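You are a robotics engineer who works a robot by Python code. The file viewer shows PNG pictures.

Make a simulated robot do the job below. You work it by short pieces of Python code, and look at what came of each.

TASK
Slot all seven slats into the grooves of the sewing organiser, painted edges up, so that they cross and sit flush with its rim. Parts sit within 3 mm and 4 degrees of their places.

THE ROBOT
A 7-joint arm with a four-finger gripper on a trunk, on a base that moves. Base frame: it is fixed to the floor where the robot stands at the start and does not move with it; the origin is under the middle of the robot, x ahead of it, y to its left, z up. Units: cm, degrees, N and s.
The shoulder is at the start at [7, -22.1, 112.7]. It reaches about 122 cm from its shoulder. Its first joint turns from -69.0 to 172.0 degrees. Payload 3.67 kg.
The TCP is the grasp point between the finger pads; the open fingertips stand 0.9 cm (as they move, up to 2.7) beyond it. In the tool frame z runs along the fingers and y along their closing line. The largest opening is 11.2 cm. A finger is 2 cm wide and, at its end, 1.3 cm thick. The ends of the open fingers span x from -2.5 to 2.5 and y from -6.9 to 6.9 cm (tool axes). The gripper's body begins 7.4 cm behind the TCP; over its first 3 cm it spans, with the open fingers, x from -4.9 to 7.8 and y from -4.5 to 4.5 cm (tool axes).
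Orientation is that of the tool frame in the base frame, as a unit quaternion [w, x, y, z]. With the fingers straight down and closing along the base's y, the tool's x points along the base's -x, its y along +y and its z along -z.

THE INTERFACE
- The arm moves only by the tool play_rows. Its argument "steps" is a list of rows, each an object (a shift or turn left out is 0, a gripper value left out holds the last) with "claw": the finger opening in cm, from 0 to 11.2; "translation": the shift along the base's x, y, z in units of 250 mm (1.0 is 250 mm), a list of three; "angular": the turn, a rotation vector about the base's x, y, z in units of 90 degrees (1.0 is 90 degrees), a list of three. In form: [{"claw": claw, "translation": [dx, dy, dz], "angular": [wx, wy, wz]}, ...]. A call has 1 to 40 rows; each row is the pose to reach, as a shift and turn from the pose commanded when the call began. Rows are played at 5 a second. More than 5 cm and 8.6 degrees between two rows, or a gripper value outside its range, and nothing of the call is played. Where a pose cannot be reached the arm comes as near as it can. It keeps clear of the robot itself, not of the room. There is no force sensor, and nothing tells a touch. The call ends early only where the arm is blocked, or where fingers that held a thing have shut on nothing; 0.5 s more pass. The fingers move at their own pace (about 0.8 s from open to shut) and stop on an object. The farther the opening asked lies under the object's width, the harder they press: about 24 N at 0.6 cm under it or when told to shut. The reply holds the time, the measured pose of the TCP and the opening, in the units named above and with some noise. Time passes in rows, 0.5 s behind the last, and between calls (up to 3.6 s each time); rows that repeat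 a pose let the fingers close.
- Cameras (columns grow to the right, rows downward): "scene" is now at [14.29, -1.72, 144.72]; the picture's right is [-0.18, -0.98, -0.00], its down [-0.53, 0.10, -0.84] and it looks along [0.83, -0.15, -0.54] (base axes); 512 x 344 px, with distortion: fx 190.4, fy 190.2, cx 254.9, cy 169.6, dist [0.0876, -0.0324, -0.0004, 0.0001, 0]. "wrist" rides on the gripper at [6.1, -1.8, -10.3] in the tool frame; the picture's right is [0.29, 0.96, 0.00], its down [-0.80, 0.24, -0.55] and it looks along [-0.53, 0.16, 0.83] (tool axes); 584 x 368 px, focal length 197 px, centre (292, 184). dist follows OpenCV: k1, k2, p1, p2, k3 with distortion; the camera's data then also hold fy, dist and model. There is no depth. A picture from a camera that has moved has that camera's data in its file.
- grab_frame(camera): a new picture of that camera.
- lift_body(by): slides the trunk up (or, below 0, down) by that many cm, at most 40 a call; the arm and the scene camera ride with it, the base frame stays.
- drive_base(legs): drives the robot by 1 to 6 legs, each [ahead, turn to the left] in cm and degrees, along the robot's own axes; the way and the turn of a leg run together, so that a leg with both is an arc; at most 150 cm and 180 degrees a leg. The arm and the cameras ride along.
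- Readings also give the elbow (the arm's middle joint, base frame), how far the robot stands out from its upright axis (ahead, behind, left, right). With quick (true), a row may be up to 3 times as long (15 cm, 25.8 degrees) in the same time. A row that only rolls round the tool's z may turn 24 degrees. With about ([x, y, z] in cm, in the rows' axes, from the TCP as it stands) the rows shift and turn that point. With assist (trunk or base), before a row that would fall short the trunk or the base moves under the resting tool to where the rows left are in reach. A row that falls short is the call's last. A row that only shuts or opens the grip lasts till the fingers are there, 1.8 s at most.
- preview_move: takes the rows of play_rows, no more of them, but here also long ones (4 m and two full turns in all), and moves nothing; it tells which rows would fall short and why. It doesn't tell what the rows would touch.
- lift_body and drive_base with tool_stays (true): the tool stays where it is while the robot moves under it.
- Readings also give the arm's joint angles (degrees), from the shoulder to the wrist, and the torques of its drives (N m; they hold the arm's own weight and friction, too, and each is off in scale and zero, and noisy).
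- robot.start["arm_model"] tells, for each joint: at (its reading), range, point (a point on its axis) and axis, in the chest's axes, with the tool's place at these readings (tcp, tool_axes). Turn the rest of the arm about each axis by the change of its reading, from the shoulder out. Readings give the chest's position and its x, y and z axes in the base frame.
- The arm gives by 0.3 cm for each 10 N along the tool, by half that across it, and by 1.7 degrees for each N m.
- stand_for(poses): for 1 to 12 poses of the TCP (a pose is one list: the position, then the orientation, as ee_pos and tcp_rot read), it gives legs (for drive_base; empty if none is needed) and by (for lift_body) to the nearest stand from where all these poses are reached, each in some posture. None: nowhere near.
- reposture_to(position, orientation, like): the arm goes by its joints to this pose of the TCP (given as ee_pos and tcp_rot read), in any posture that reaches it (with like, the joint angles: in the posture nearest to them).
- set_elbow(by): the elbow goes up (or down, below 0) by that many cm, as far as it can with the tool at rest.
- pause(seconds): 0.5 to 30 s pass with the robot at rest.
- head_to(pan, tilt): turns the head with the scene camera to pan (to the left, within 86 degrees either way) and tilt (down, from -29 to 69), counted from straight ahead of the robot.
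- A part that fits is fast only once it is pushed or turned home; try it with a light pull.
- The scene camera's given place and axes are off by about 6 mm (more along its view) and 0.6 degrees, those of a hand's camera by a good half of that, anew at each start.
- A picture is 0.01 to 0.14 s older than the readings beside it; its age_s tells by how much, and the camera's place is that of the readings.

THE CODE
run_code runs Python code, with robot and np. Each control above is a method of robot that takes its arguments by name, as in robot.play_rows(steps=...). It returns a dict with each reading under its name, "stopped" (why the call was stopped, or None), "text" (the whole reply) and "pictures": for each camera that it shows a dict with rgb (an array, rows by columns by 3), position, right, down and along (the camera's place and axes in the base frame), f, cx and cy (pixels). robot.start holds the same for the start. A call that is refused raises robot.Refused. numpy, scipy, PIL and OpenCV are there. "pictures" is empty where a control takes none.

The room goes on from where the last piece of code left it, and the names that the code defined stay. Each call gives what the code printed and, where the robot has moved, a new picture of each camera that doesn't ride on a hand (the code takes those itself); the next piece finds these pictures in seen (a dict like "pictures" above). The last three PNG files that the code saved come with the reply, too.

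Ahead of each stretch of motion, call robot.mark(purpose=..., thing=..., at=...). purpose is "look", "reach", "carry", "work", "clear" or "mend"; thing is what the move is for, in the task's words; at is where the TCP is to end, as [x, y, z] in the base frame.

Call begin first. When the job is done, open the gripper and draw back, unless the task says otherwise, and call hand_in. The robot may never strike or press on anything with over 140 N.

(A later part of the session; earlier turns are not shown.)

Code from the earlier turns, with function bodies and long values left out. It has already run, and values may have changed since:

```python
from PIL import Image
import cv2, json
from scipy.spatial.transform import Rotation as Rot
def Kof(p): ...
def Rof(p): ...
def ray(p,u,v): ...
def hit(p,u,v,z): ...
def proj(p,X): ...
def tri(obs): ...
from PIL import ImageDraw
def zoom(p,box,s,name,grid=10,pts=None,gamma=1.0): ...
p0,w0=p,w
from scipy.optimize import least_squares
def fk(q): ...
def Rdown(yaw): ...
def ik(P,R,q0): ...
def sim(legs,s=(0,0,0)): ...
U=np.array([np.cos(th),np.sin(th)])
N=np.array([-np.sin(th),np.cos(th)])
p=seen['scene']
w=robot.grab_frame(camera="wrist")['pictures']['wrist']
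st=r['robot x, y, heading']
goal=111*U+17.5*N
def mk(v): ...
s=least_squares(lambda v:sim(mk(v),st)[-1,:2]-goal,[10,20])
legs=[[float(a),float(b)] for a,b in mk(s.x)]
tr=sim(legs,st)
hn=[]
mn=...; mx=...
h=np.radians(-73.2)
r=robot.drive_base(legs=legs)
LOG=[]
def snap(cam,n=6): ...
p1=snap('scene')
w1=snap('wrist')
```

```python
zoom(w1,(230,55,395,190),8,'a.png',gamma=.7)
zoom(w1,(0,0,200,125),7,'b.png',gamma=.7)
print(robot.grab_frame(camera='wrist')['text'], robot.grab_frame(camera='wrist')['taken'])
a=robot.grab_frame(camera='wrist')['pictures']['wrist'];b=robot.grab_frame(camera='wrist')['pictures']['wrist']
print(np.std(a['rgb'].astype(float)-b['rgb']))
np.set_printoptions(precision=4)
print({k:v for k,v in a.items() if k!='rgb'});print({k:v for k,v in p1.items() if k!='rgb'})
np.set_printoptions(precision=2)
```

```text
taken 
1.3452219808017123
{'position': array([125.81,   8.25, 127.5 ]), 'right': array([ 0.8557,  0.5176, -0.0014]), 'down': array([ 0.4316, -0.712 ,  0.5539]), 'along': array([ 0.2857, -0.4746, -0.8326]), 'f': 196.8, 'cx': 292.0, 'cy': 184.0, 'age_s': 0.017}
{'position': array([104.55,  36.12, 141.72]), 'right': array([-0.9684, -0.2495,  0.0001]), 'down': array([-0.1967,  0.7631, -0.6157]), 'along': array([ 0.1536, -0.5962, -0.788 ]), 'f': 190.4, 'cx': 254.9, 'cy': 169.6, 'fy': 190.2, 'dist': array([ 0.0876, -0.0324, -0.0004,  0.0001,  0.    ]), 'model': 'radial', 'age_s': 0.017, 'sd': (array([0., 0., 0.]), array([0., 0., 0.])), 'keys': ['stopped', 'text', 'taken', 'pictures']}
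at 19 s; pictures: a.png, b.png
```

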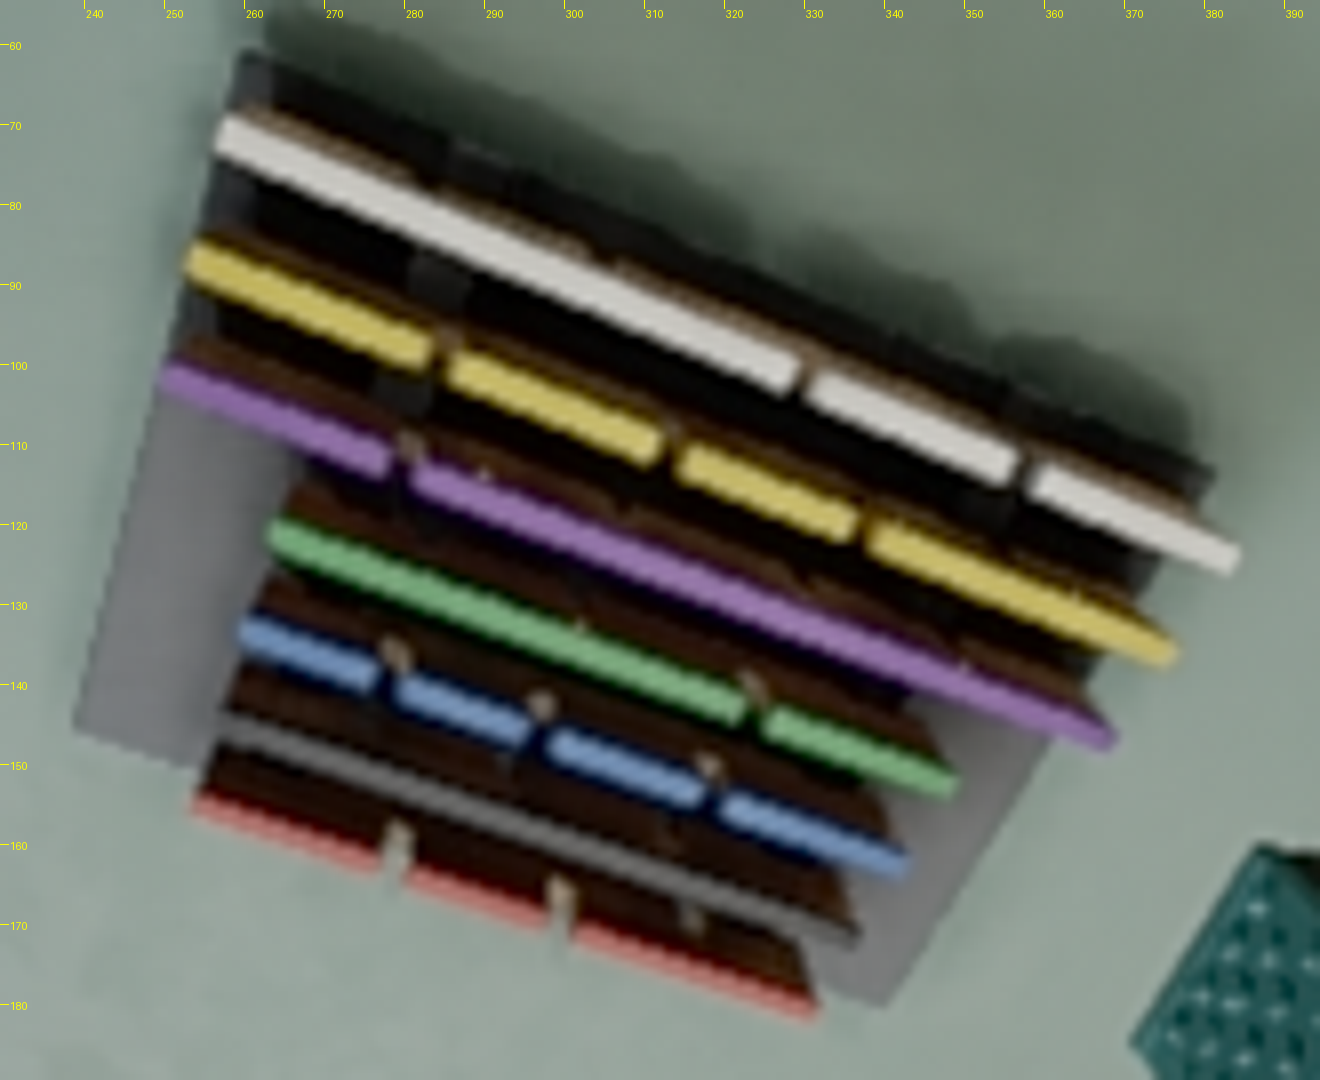

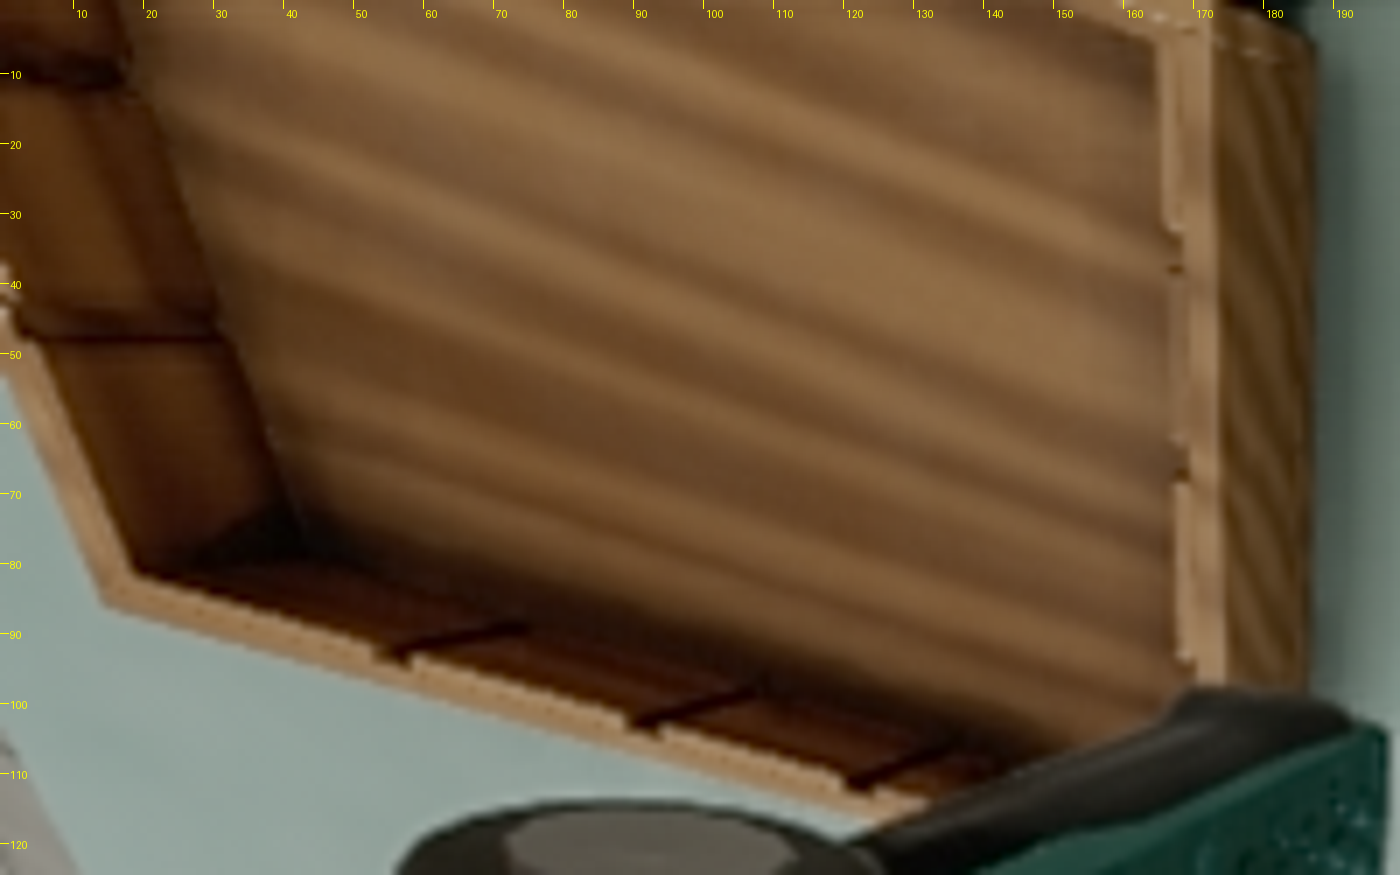

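```python
HD=np.degrees(np.arctan2(-0.9683,0.2497));RW=Rot.from_euler('z',HD,degrees=True).as_matrix();OW=np.array([101.33,48.47,0])
def toW(P): return (np.array(P,float)-OW)@RW
def toB(P): return np.array(P,float)@RW.T+OW
def camW(p):
    q=dict(p);q['position']=toW(p['position'])
    for k in('right','down','along'): q[k]=np.array(p[k])@RW
    return q
P1,W1=camW(p1),camW(w1)
def zs(x,y,box,s): return (x/s+box[0]-.5,y/s+box[1]-.5)
sa=lambda x,y:zs(x,y,(145,135),12);wa=lambda x,y:zs(x,y,(230,55),8)
sb=lambda x,y:zs(x,y,(260,138),11);wb=lambda x,y:zs(x,y,(0,0),7)
for n,a,b in [('wL',(103,513),(1238,560)),('wR',(1044,553),(220,135)),('yL',(141,439),(1175,657)),('yR',(1058,478),(188,258)),('pL',(181,372),(1113,742)),('pR',(1065,412),(160,374)),('gL',(326,309),(957,787)),('gR',(969,333),(268,535)),('rL',(409,120),(817,1016)),('rR',(1004,143),(191,803))]:
    print(n,tri([(P1,*sa(*a)),(W1,*wa(*b))]))
print('rack far R',tri([(P1,*sa(1140,218)),(W1,*wa(72,728))]))
print('box in far R',tri([(P1,*sb(911,131)),(W1,*wb(137,569))]))
print('box out far R',tri([(P1,*sb(932,102)),(W1,*wb(103,603))]))
print('box in near L',tri([(P1,*sb(190,595)),(W1,*wb(1153,43))]))
print('box bot near L',tri([(P1,*sb(144,714)),(W1,*wb(1315,40))]))
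print('table near L',tri([(P1,110,220),(W1,458,74.5)]))
def ortho(p,x0,x1,y0,y1,z,s,name=None,gamma=.7,polys=None):
    # picture up = +x, left = +y
    xs=x1-(np.arange(int((x1-x0)*s))+.5)/s;ys=y1-(np.arange(int((y1-y0)*s))+.5)/s
    X,Y=np.meshgrid(xs,ys,indexing='ij');Pp=np.stack([X,Y,np.full_like(X,z)],-1).reshape(-1,3)
    uv=proj(p,Pp).reshape(*X.shape,2).astype(np.float32)
    a=cv2.remap(p['rgb'].astype(np.float32),uv[...,0],uv[...,1],cv2.INTER_CUBIC)
    im=Image.fromarray((255*(np.clip(a,0,255)/255)**gamma).astype(np.uint8));d=ImageDraw.Draw(im)
    for x in range(int(np.ceil(x0)),int(x1)+1): d.line([(0,(x1-x)*s),(6,(x1-x)*s)],fill='yellow');d.text((8,(x1-x)*s-5),str(x),fill='yellow')
    for y in range(int(np.ceil(y0)),int(y1)+1): d.line([((y1-y)*s,0),((y1-y)*s,6)],fill='yellow');d.text(((y1-y)*s-5,8),str(y),fill='yellow')
    for pl in polys or []: d.line([((y1-q[1])*s,(x1-q[0])*s) for q in pl],fill=(255,0,255))
    if name: im.save(name)
    return im
def proj(p,X):
    X=np.atleast_2d(np.array(X,float)); Xc=(X-np.array(p['position']))@Rof(p).T
    x=Xc[:,0]/Xc[:,2];y=Xc[:,1]/Xc[:,2]
    if 'dist' in p:
        k1,k2,a,b,k3=p['dist'];r2=x*x+y*y;m=1+k1*r2+k2*r2*r2+k3*r2**3
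        x,y=x*m+2*a*x*y+b*(r2+2*x*x),y*m+a*(r2+2*y*y)+2*b*x*y
    return np.stack([p['f']*x+p['cx'],p.get('fy',p['f'])*y+p['cy']],-1)
```

```text
wL (array([51.12, 34.44, 88.44]), [array([-0.26, -0.03]), array([-0.38, -0.07])])
wR (array([49.49,  8.26, 88.42]), [array([-0.93,  0.45]), array([-1.95,  0.38])])
yL (array([53.8 , 34.27, 88.37]), [array([-0.24, -0.03]), array([-0.33, -0.06])])
yR (array([52.06,  8.05, 88.49]), [array([-0.9 ,  0.46]), array([-1.89,  0.42])])
pL (array([56.37, 33.96, 88.28]), [array([-0.2 , -0.02]), array([-0.28, -0.05])])
pR (array([54.66,  7.94, 88.35]), [array([-0.61,  0.34]), array([-1.27,  0.33])])
gL (array([58.71, 30.42, 88.44]), [array([-0.41, -0.01]), array([-0.61, -0.08])])
gR (array([57.56, 11.1 , 88.51]), [array([-0.76,  0.37]), array([-1.51,  0.35])])
rL (array([66.34, 29.58, 88.9 ]), [array([-0.21,  0.  ]), array([-0.3 , -0.02])])
rR (array([64.98, 10.62, 89.11]), [array([-0.78,  0.48]), array([-1.56,  0.52])])
rack far R (array([65.96,  6.57, 84.56]), [array([-0.66,  0.47]), array([-1.34,  0.5 ])])
box in far R (array([ 63.58, -32.74,  88.15]), [array([-1.12,  1.58]), array([-4.58,  1.76])])
box out far R (array([ 64.64, -33.62,  88.45]), [array([-1.14,  1.64]), array([-4.72,  1.86])])
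box in near L (array([45.11, -6.77, 88.29]), [array([-0.98,  0.77]), array([-2.75,  0.64])])
box bot near L (array([43.92, -5.66, 83.19]), [array([-1.07,  0.75]), array([-2.65,  0.57])])
table near L (array([38.94, 46.38, 82.22]), [array([-0.92, -0.13]), array([-1.31, -0.28])])
at 19 s; pictures: none, as the robot has not moved
```

```python
ortho(W1,46,70,4,38,88.4,40,'a.png')
ortho(P1,41,68,-36,-2,88.3,40,'b.png')
ortho(W1,41,68,-36,-2,88.3,40,'c.png')
```

```text
at 19 s; pictures: a.png, b.png, c.png
```

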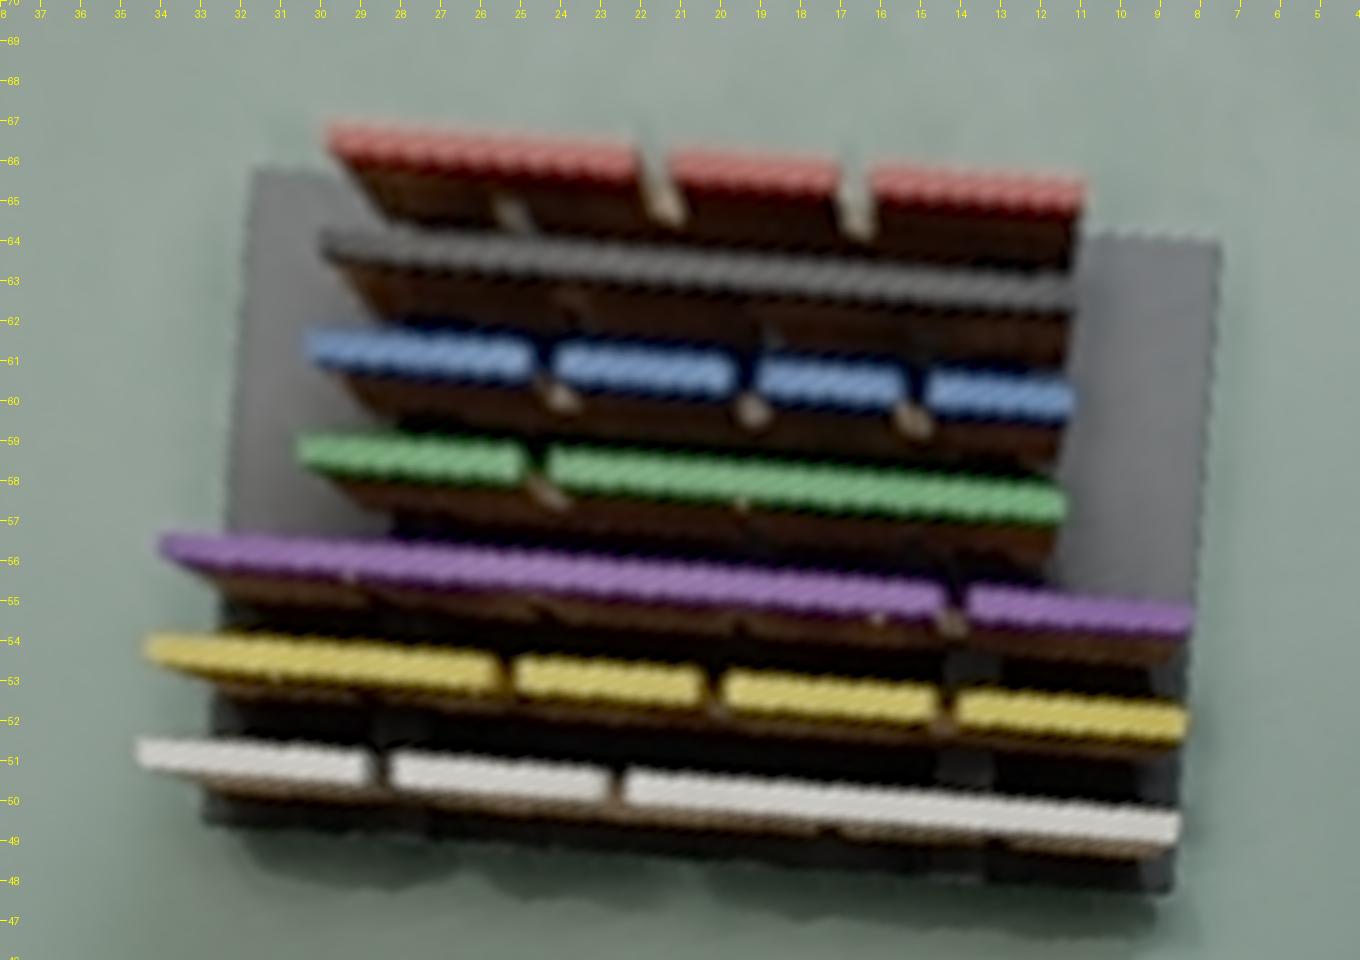

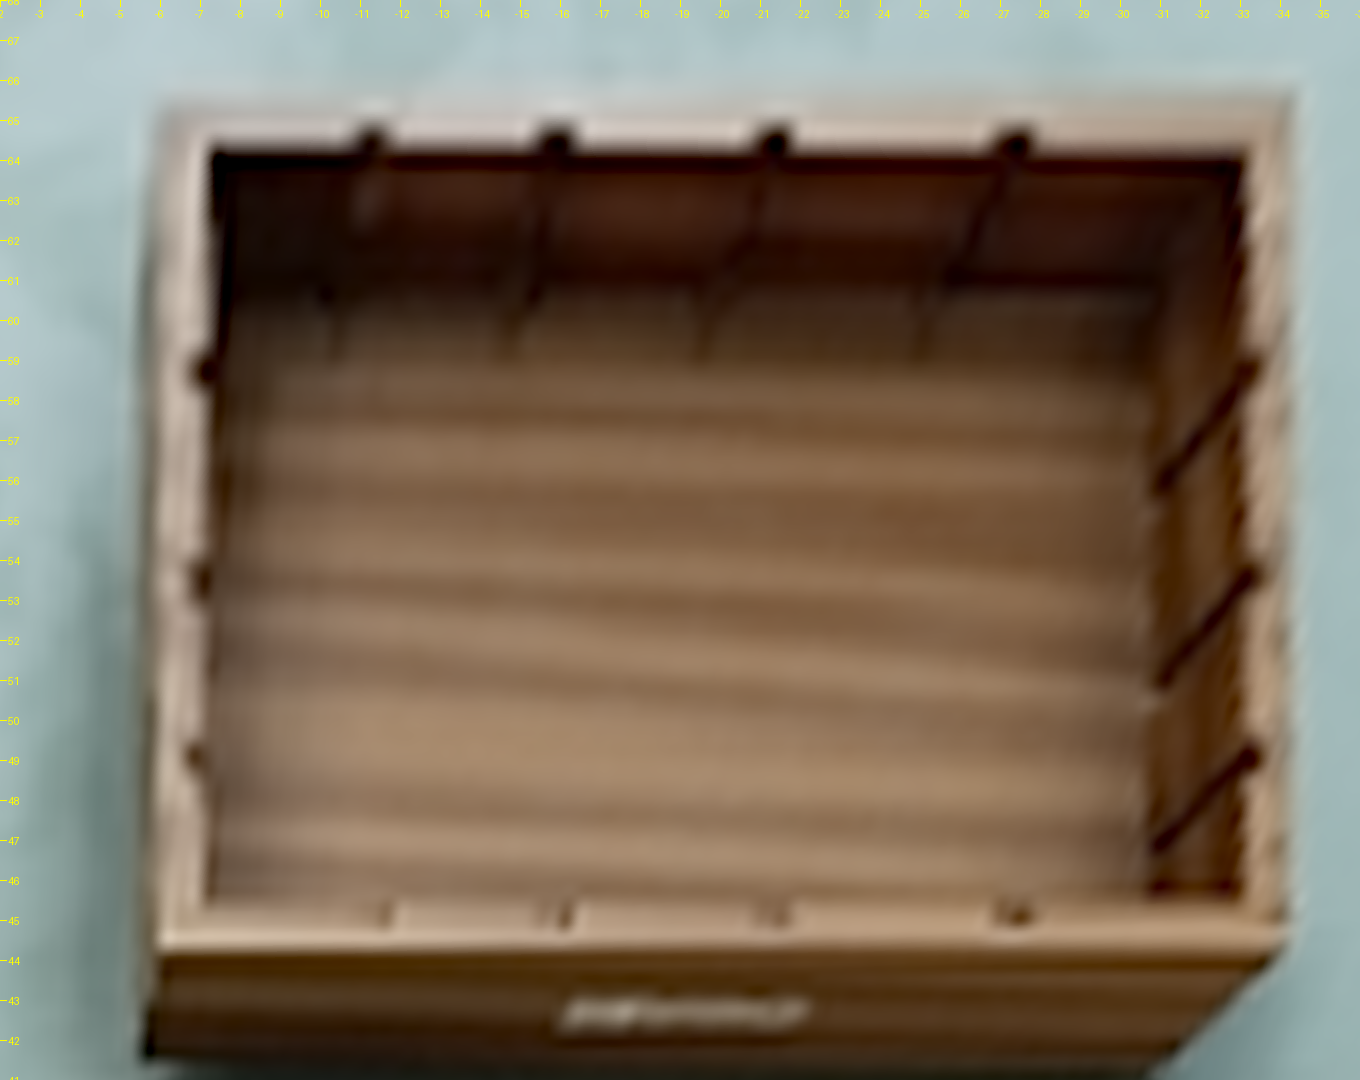

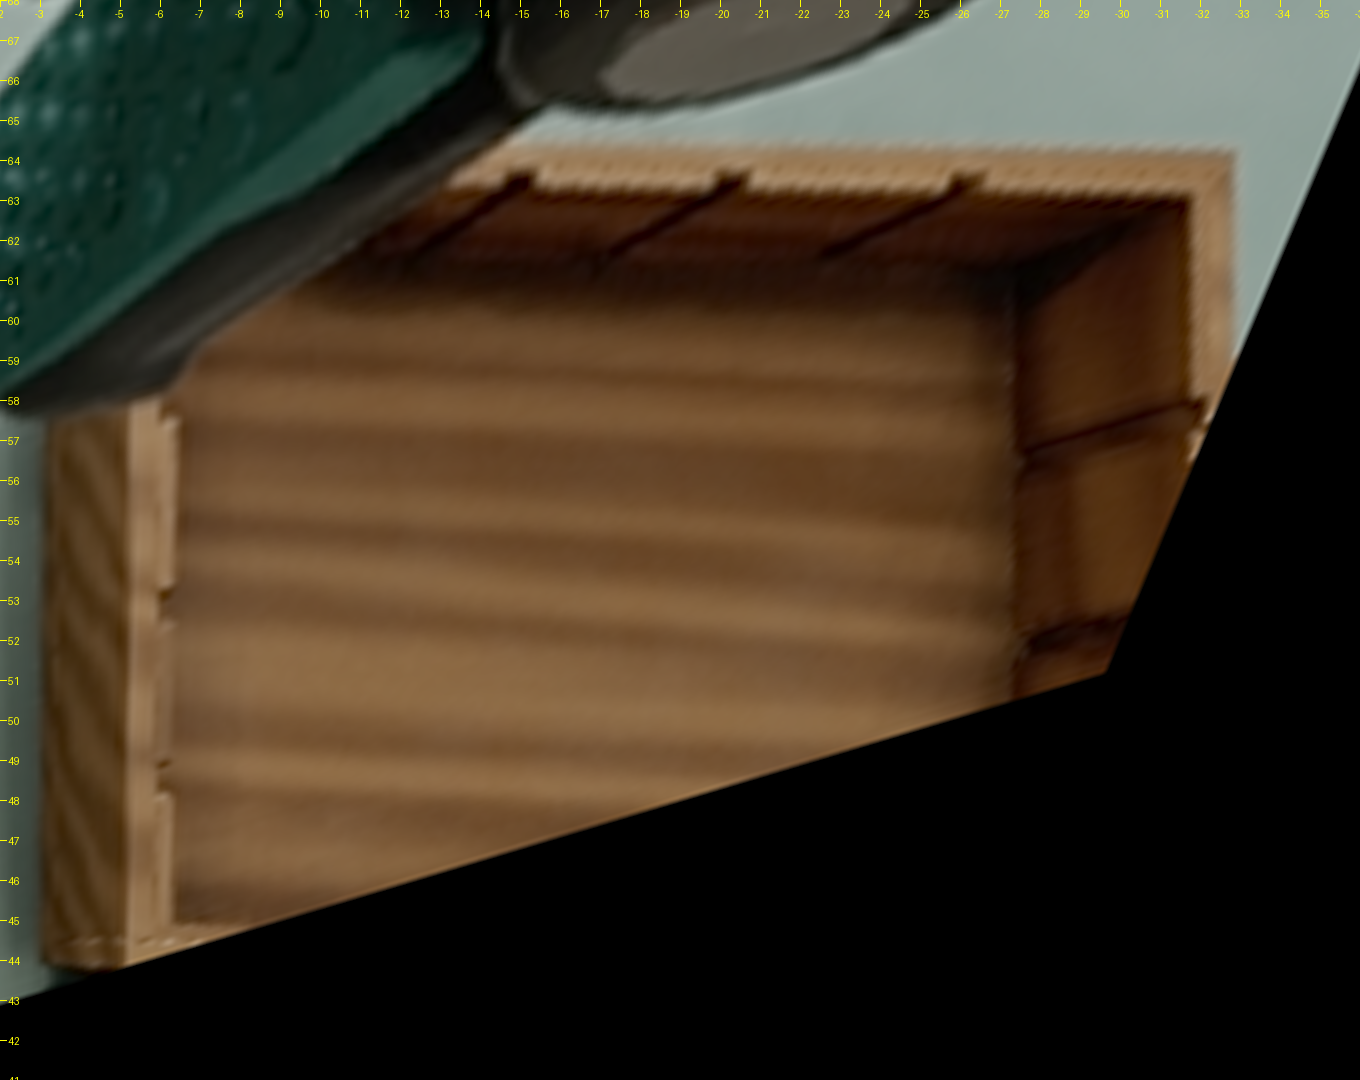

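```python
def q2R(q): return Rot.from_quat([q[1],q[2],q[3],q[0]]).as_matrix()
def yawof(R): return np.degrees(np.arctan2(R[1,0],R[0,0]))%360
CMD=dict(p=toW(r['ee_pos']),yaw=180.0,tilt=np.zeros(2),claw=11.2)   # commanded pose, frame W
print(CMD, yawof(RW.T@q2R(r['tcp_rot'])))
def Rcmd(yaw,tilt): return Rot.from_rotvec(np.radians([tilt[0],tilt[1],0])).as_matrix()@Rdown(yaw)
HIST=[]
def rows_from(states):
    R0=Rcmd(CMD['yaw'],CMD['tilt']);out=[]
    for s in states:
        dR=Rot.from_matrix(Rcmd(s[3],s[4:6])@R0.T).as_rotvec()
        out.append(dict(claw=float(np.clip(s[6],0,11.2)),translation=[float(v) for v in RW@(s[:3]-CMD['p'])/25],angular=[float(v) for v in RW@dR/(np.pi/2)]))
    return out
def cur(): return np.r_[CMD['p'],CMD['yaw'],CMD['tilt'],CMD['claw']]
def plan(wps,blend=2):
    # wps: dicts with p,yaw,tilt,claw,v (cm per row), hold ; corners are rounded by a moving average in time
    S=[cur()];T=[0.]
    for w_ in wps:
        s=S[-1].copy()
        if 'p' in w_: s[:3]=w_['p']
        if 'd' in w_: s[:3]+=w_['d']
        if 'z' in w_: s[2]=w_['z']
        if 'yaw' in w_: s[3]=w_['yaw']
        if 'tilt' in w_: s[4:6]=w_['tilt']
        if 'claw' in w_: s[6]=w_['claw']
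        d=s-S[-1]
        T.append(T[-1]+max(np.linalg.norm(d[:3])/w_.get('v',4.2),np.linalg.norm(d[3:6])/8.2,w_.get('n',0),1e-3));S.append(s)
    S=np.array(S);n=int(np.ceil(T[-1]+blend-1e-6));k=(T[-1]+blend)/n
    out=[]
    for i in range(1,n+1):
        ts=i*k-np.linspace(0,blend,21)
        out.append([np.interp(ts,T,S[:,j]).mean() for j in range(7)])
    out=np.array(out)
    # the opening goes in steps of at least 0.3 cm
    last=CMD['claw'];fin=S[-1,6]
    for o in out:
        if abs(o[6]-fin)<0.35 and abs(o[6]-last)>1e-6: o[6]=fin
        elif abs(o[6]-last)<0.35: o[6]=last
        last=o[6]
    return out
def play(states,check=True,**kw):
    global r
    states=np.array(states);rows=rows_from(states)
    r=robot.play_rows(steps=rows,**kw);s=states[-1]
    CMD.update(p=s[:3].copy(),yaw=s[3],tilt=s[4:6].copy(),claw=s[6])
    Pm=toW(r['ee_pos']);Rm=RW.T@q2R(r['tcp_rot']);e=np.degrees(Rot.from_matrix(Rm@Rcmd(s[3],s[4:6]).T).as_rotvec())
    HIST.append((s.copy(),Pm,Rm,{k:v for k,v in r.items() if k!='pictures'}))
    print('rows',len(rows),'t',r['t'],'cmd',s,'\n  meas-cmd',Pm-s[:3],'rot',e,'grip',r['grip_width'],'stopped',r['stopped'],'\n  q',r['joint angles'],'tq',r['joint torques'],'chest',r['chest position'])
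    if r['stopped']: print(r['text'])
    return r
def look(tag):
    q=camW(snap('wrist'));q['cmd']=cur();q['Pm']=HIST[-1][1];q['Rm']=HIST[-1][2];q['grip']=r['grip_width'];q['tag']=tag;V[tag]=q;return q
V={}
W1['cmd']=cur();W1['Pm']=toW(r['ee_pos']);W1['Rm']=RW.T@q2R(r['tcp_rot']);W1['grip']=11.22;W1['tag']='w1';V['w1']=W1
st=plan([dict(p=[60.7,20.7,102],yaw=266.4,claw=1.3)])
print(robot.preview_move(steps=rows_from(st))['text'])
robot.mark(purpose="reach",thing="blue slat",at=list(map(float,toB([60.7,20.7,89.4]))))
play(st);print(r['text'],r['pictures'].keys())
q=look('b1');zoom(q,(0,0,584,368),2,'a.png',grid=20,gamma=.8)
```

```text
{'p': array([ 51.3 ,  15.6 , 117.22]), 'yaw': 180.0, 'tilt': array([0., 0.]), 'claw': 11.2} 180.08142262959444
every row is in reach
rows 13 t 22.2 cmd [ 60.7  20.7 102.  266.4   0.    0.    1.3] 
  meas-cmd [ 0.06  0.08 -0.03] rot [ 0.05  0.34 -0.08] grip 1.32 stopped None 
  q [135.6, -1.6, 53.7, 100.2, -41.1, -56.5, -15.9] tq [29.26, 17.62, 11.44, -9.19, -0.38, 0.04, -0.35] chest [101.33, 48.6, 112.71]
t: 22.2
ee_pos: [136.62, -5.18, 101.97]
tcp_rot: [0.0, -0.094, 0.996, 0.003]
grip_width: 1.32
joint angles: [135.6, -1.6, 53.7, 100.2, -41.1, -56.5, -15.9]
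joint torques: [29.26, 17.62, 11.44, -9.19, -0.38, 0.04, -0.35]
elbow: [95.66, 0.74, 148.18]
joints allow a turn about the tool's z of: [80.0, -170.0]
trunk travel left (down, up): [-57.5, 26.5]
robot x, y, heading: [101.23, 48.43, -75.4]
stands out: [66.8, 28.0, 30.0, 30.0]
chest position: [101.33, 48.6, 112.71]
chest axes: [[0.2497, -0.9683, -0.0001], [0.9683, 0.2497, 0.0001], [-0.0001, -0.0002, 1.0]]
head pan, tilt: [0.0, 52.0] dict_keys([])
at 22 s; pictures: scene, a.png
```

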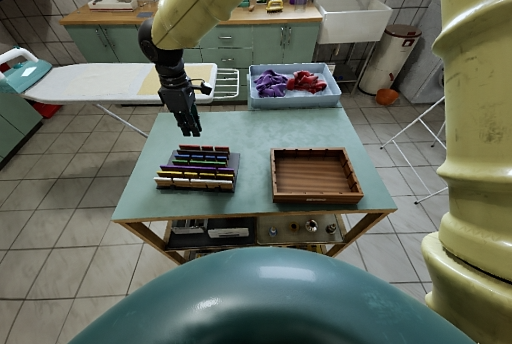

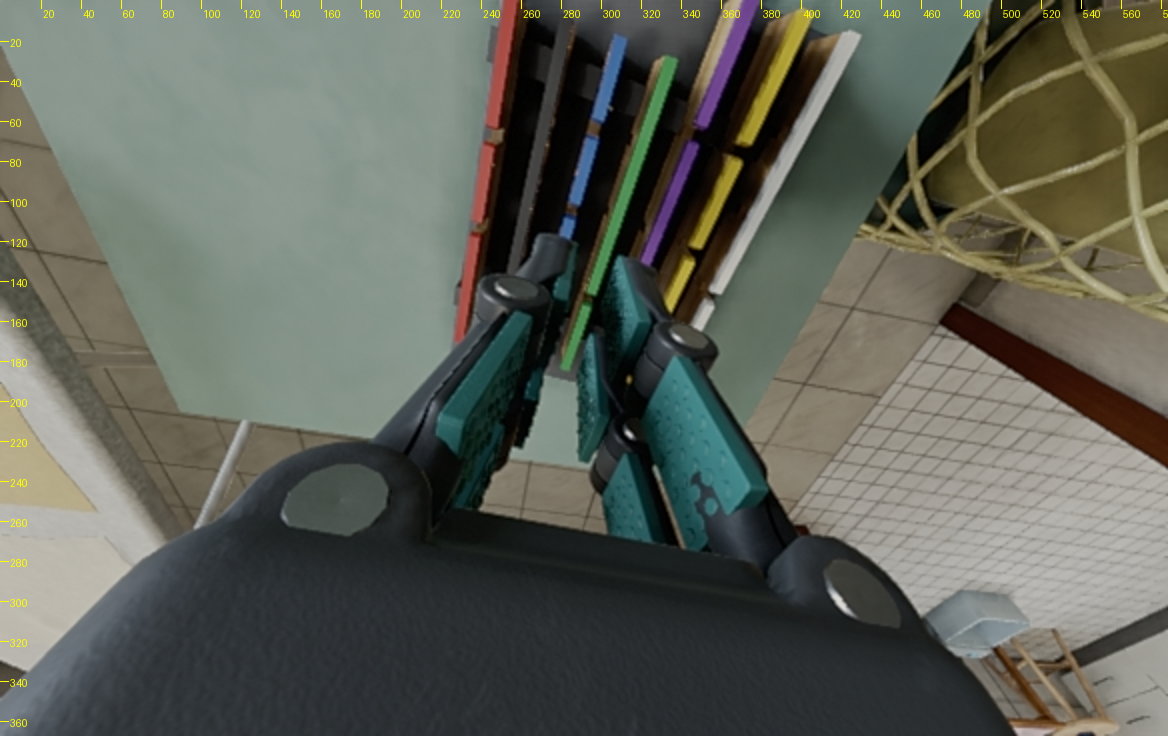

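```python
np.set_printoptions(precision=4)
for k in V:
    q=V[k];print(k,q['Rm'].T@(q['position']-q['Pm']),'\n',Rof(q)@q['Rm'])
R0=q2R(robot.start['tcp_rot']);print(R0.T@(w0['position']-robot.start['ee_pos']),'\n',Rof(w0)@R0)
np.set_printoptions(precision=2)
ortho(V['b1'],46,70,4,38,88.4,40,'a.png')
zoom(V['b1'],(220,100,380,250),7,'b.png',gamma=.6)
zoom(V['w1'],(100,85,480,290),4,'c.png',gamma=.6)
```

```text
w1 [  6.233   -1.9501 -10.2846] 
 [[ 0.2862  0.9582 -0.0005]
 [-0.7982  0.2381 -0.5533]
 [-0.5301  0.1587  0.833 ]]
b1 [  6.2638  -1.9107 -10.2551] 
 [[ 0.2883  0.9575  0.0041]
 [-0.7955  0.2419 -0.5556]
 [-0.5331  0.157   0.8315]]
[  6.2536  -1.8175 -10.25  ] 
 [[ 0.287   0.958  -0.0003]
 [-0.7976  0.2387 -0.554 ]
 [-0.5305  0.1591  0.8325]]
at 22 s; pictures: a.png, b.png, c.png
```

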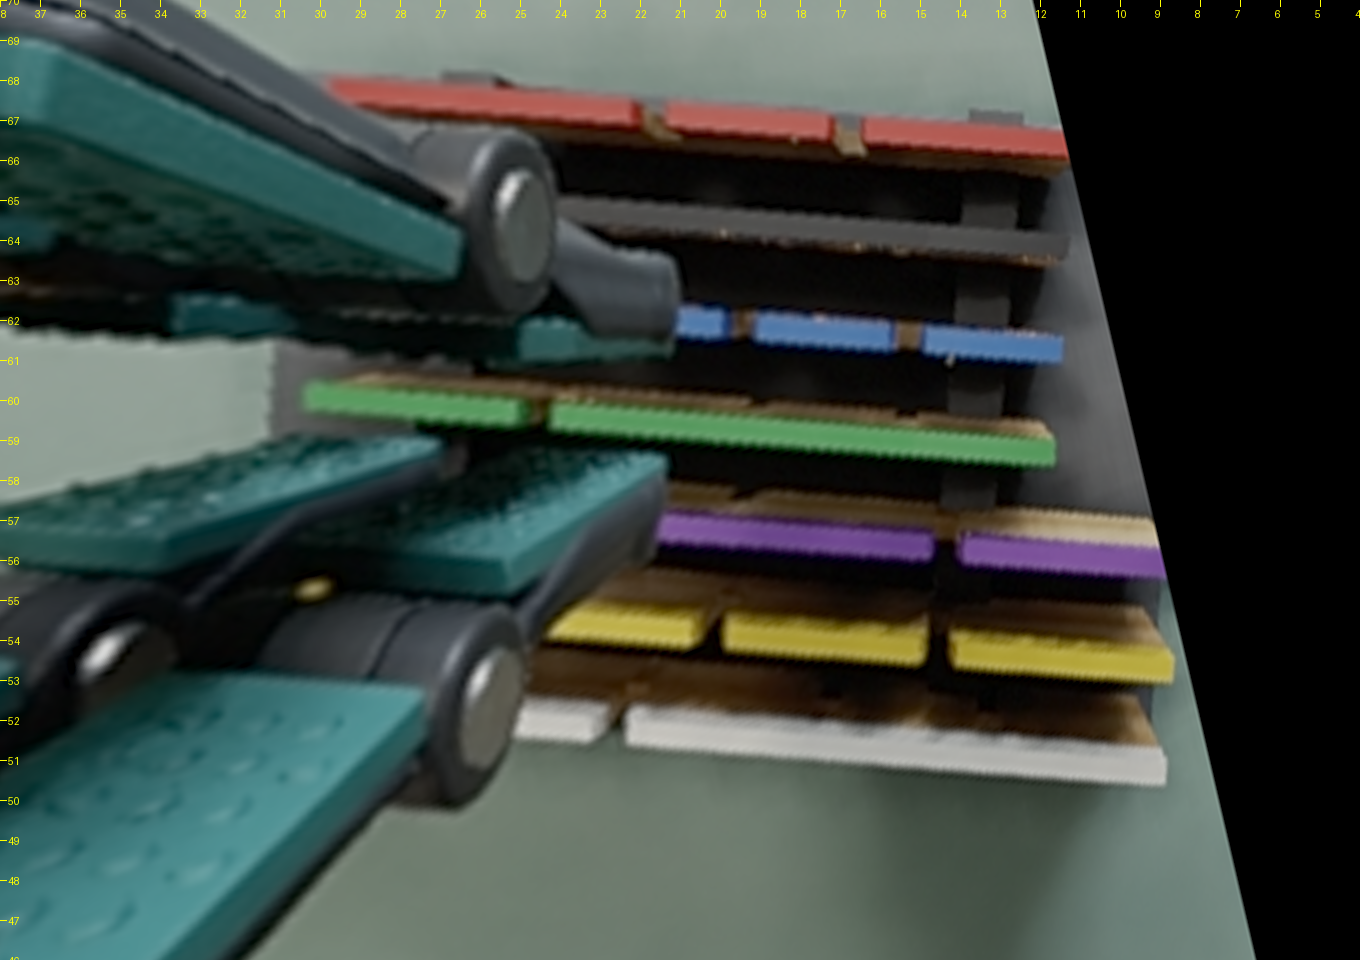

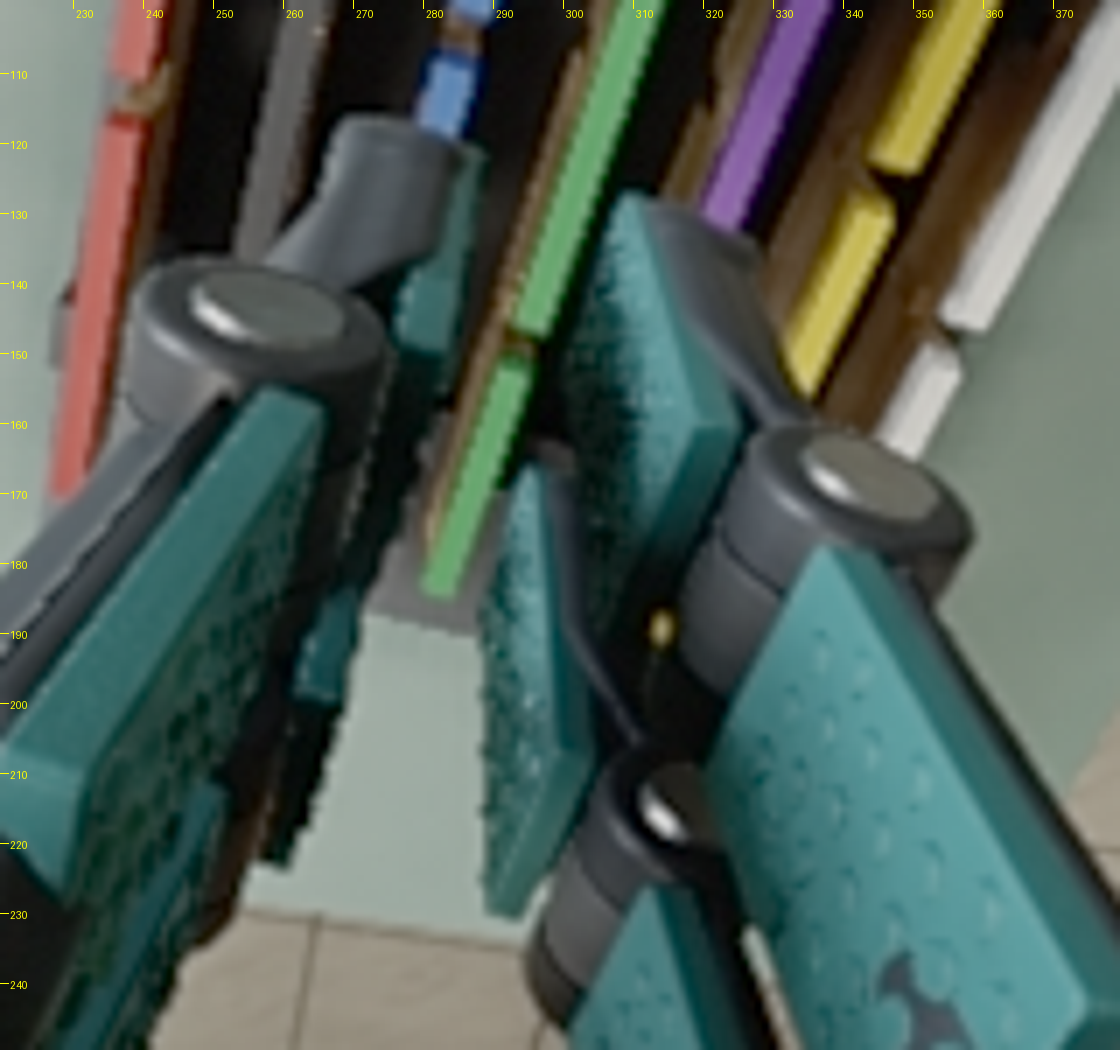

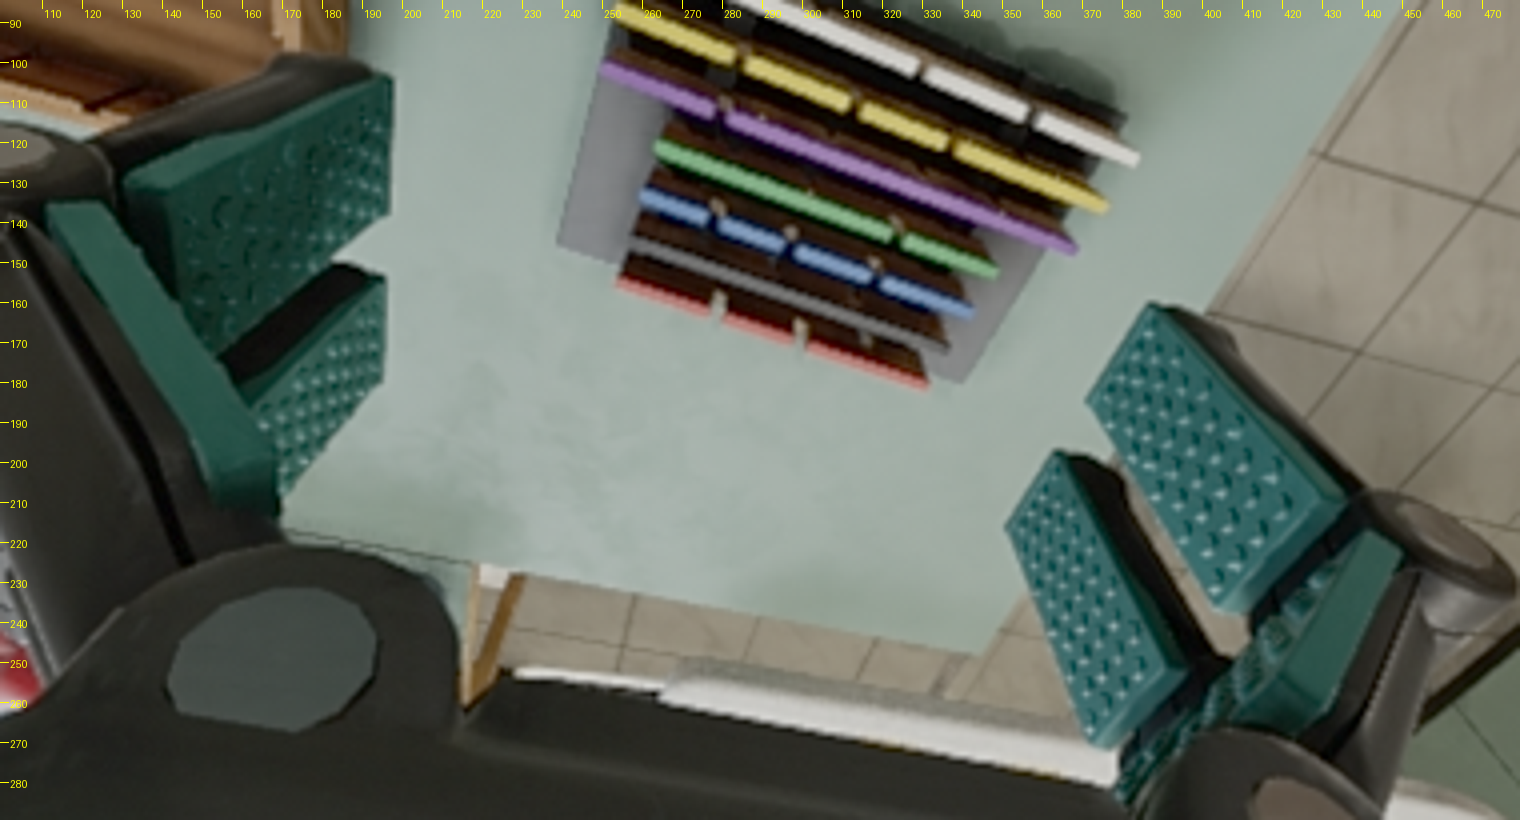

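```python
def orth(M): u,_,vt=np.linalg.svd(M);return u@vt
RN=orth(np.array([[0.287,0.958,0],[-0.7976,0.2390,-0.554],[-0.5305,0.1590,0.8325]]));TN=np.array([6.15,-1.84,-10.27])
def toolcam(h):
    R=RN@Rot.from_rotvec(np.radians(h[3:6])).as_matrix().T
    return dict(position=TN+h[:3],right=R[0],down=R[1],along=R[2],f=196.8,cx=291.5,cy=183.5)
c=lambda x,y:zs(x,y,(100,85),4);b_=lambda x,y:zs(x,y,(220,100),7)
# (x index, side, tip(0)/rear(1), view, uv)
FO=[(0,-1,0,0,c(392,78)),(1,-1,0,0,c(390,213)),(2,-1,0,0,c(385,278)),(3,-1,0,0,c(383,380)),(0,1,0,0,c(1150,303)),(1,1,0,0,c(1086,401)),(2,1,0,0,c(1055,451)),(3,1,0,0,c(1005,526)),
(0,1,1,0,c(1328,503)),(1,1,1,0,c(1218,608)),(2,1,1,0,c(1170,672)),(3,1,1,0,c(1095,745)),(0,-1,1,0,c(168,190)),
(0,1,0,1,b_(621,193)),(2,1,0,1,b_(523,462)),(3,1,0,1,b_(478,622)),(0,1,1,1,b_(693,427)),(2,1,1,1,b_(565,753)),(3,1,1,1,b_(488,912)),(0,-1,0,1,b_(487,148)),(0,-1,1,1,b_(447,355)),(3,-1,1,1,b_(288,868))]
def fres(h,g):
    a,b,z0,z1,L,dy=g;tc=toolcam(h);X=[];uv=[]
    for i,sd,re,vw,o in FO:
        X.append([[a,b,-b,-a][i],sd*([5.61,0.66][vw]+dy),[z0,z1][vw]-re*L]);uv.append(o)
    return (proj(tc,X)-uv).ravel()
def f(v): return np.r_[fres(v[:6],v[6:])/0.6,v[:3]/0.35,v[3:6]/0.35,(v[8]-0.85)/0.06,v[11]/0.1]
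s=least_squares(f,np.r_[np.zeros(6),2.45,.55,.9,2.5,3.5,0]);print(s.x,np.sqrt(np.diag(np.linalg.inv(s.jac.T@s.jac))));print(fres(s.x[:6],s.x[6:]).reshape(-1,2).T)
H=s.x[:6].copy();G=s.x[6:].copy()
# finger profile on the plane x = 2.5 of the tool
def planeview(cam,rgb,o,eu,ev,nu,nv,s,gamma=.6):
    A,B=np.meshgrid((np.arange(nu*s)+.5)/s,(np.arange(nv*s)+.5)/s)
    X=np.array(o)+A[...,None]*np.array(eu)+B[...,None]*np.array(ev)
    uv=proj(cam,X.reshape(-1,3)).reshape(*A.shape,2).astype(np.float32)
    a=cv2.remap(rgb.astype(np.float32),uv[...,0],uv[...,1],cv2.INTER_CUBIC)
    im=Image.fromarray((255*(np.clip(a,0,255)/255)**gamma).astype(np.uint8));d=ImageDraw.Draw(im)
    for i in range(nu+1):
        for j in range(nv+1): d.ellipse([i*s-1,j*s-1,i*s+1,j*s+1],fill='yellow')
    return im
planeview(toolcam(H),V['w1']['rgb'],[2.45,-9,-6],[0,1,0],[0,0,1],5,8,100).save('a.png')
planeview(toolcam(H),V['b1']['rgb'],[2.45,-4,-4],[0,1,0],[0,0,1],8,8,100).save('b.png')
```

```text
[-0.1   0.23 -0.03 -0.04  0.35 -0.2   2.47  0.55  0.85  2.72  4.66  0.15] [0.04 0.04 0.07 0.15 0.18 0.11 0.01 0.01 0.06 0.07 0.03 0.01]
[[-0.28 -1.04 -0.43 -0.9  -0.38  0.33  0.22  0.6  -0.94  0.35 -0.46 -0.64  0.62  1.93  2.21  1.39 -0.26 -1.81 -0.62 -2.32  1.59  1.43]
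 [-0.11 -0.82 -0.42 -0.68 -0.2  -0.46 -0.5  -0.04 -1.58  1.22 -0.59  2.14  1.13  1.09  0.89 -1.75 -1.17 -0.33  0.41  0.39 -0.19  1.08]]
at 22 s; pictures: a.png, b.png
```

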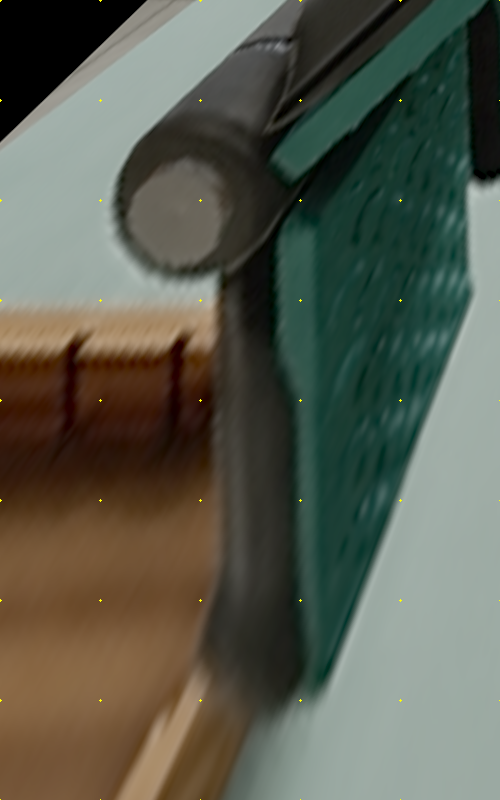

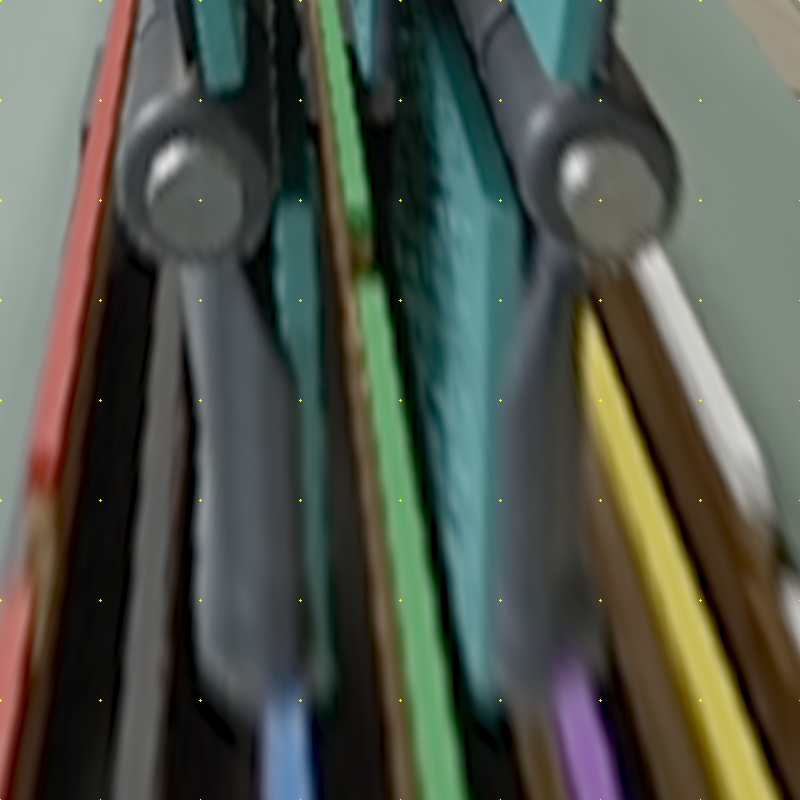

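```python
np.set_printoptions(precision=4)
print({k:v for k,v in seen['scene'].items() if k!='rgb'})
a=robot.grab_frame(camera='wrist')['pictures']['wrist'];print(toW(a['position']),V['b1']['position'],np.array(a['right'])@RW,V['b1']['right'])
def toolpose(q):
    R=orth(Rof(q)).T@RN;return q['position']-R@TN,R
for k,q in list(V.items())+[('now',dict(camW(a),cmd=cur(),Pm=V['b1']['Pm'],Rm=V['b1']['Rm']))]:
    P_,R_=toolpose(q);s=q['cmd'];print(k,P_-s[:3],q['Pm']-s[:3],np.degrees(Rot.from_matrix(R_@Rcmd(s[3],s[4:6]).T).as_rotvec()),np.degrees(Rot.from_matrix(q['Rm']@Rcmd(s[3],s[4:6]).T).as_rotvec()))
P_,R_,_=fk(r['joint angles']);print(P_+[0,0,112.7],np.degrees(Rot.from_matrix(R_@Rcmd(s[3],s[4:6]).T).as_rotvec()))
np.set_printoptions(precision=2)
```

```text
{'position': array([104.53,  36.07, 141.65]), 'right': array([-0.9684, -0.2494, -0.0001]), 'down': array([-0.1965,  0.7633, -0.6155]), 'along': array([ 0.1536, -0.596 , -0.7882]), 'f': 190.4, 'cx': 254.9, 'cy': 169.6, 'fy': 190.2, 'dist': array([ 0.0876, -0.0324, -0.0004,  0.0001,  0.    ]), 'model': 'radial', 'age_s': 0.037}
[ 62.3283  14.3922 112.21  ] [ 62.3283  14.3922 112.21  ] [-0.9741 -0.2263  0.0015] [-0.9741 -0.2263  0.0015]
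w1 [-0.0896 -0.1135  0.01  ] [0. 0. 0.] [-0.0781 -0.0235  0.0295] [-0.0906 -0.0702  0.0814]
b1 [ 0.1531 -0.0146 -0.0321] [ 0.0626  0.0754 -0.03  ] [0.2224 0.1392 0.0006] [ 0.0539  0.3394 -0.0772]
now [ 0.1531 -0.0146 -0.0321] [ 0.0626  0.0754 -0.03  ] [0.2224 0.1392 0.0006] [ 0.0539  0.3394 -0.0772]
[ 60.8536  20.7771 102.0174] [ 0.1981  0.1714 -0.0091]
at 22 s; pictures: none, as the robot has not moved
```

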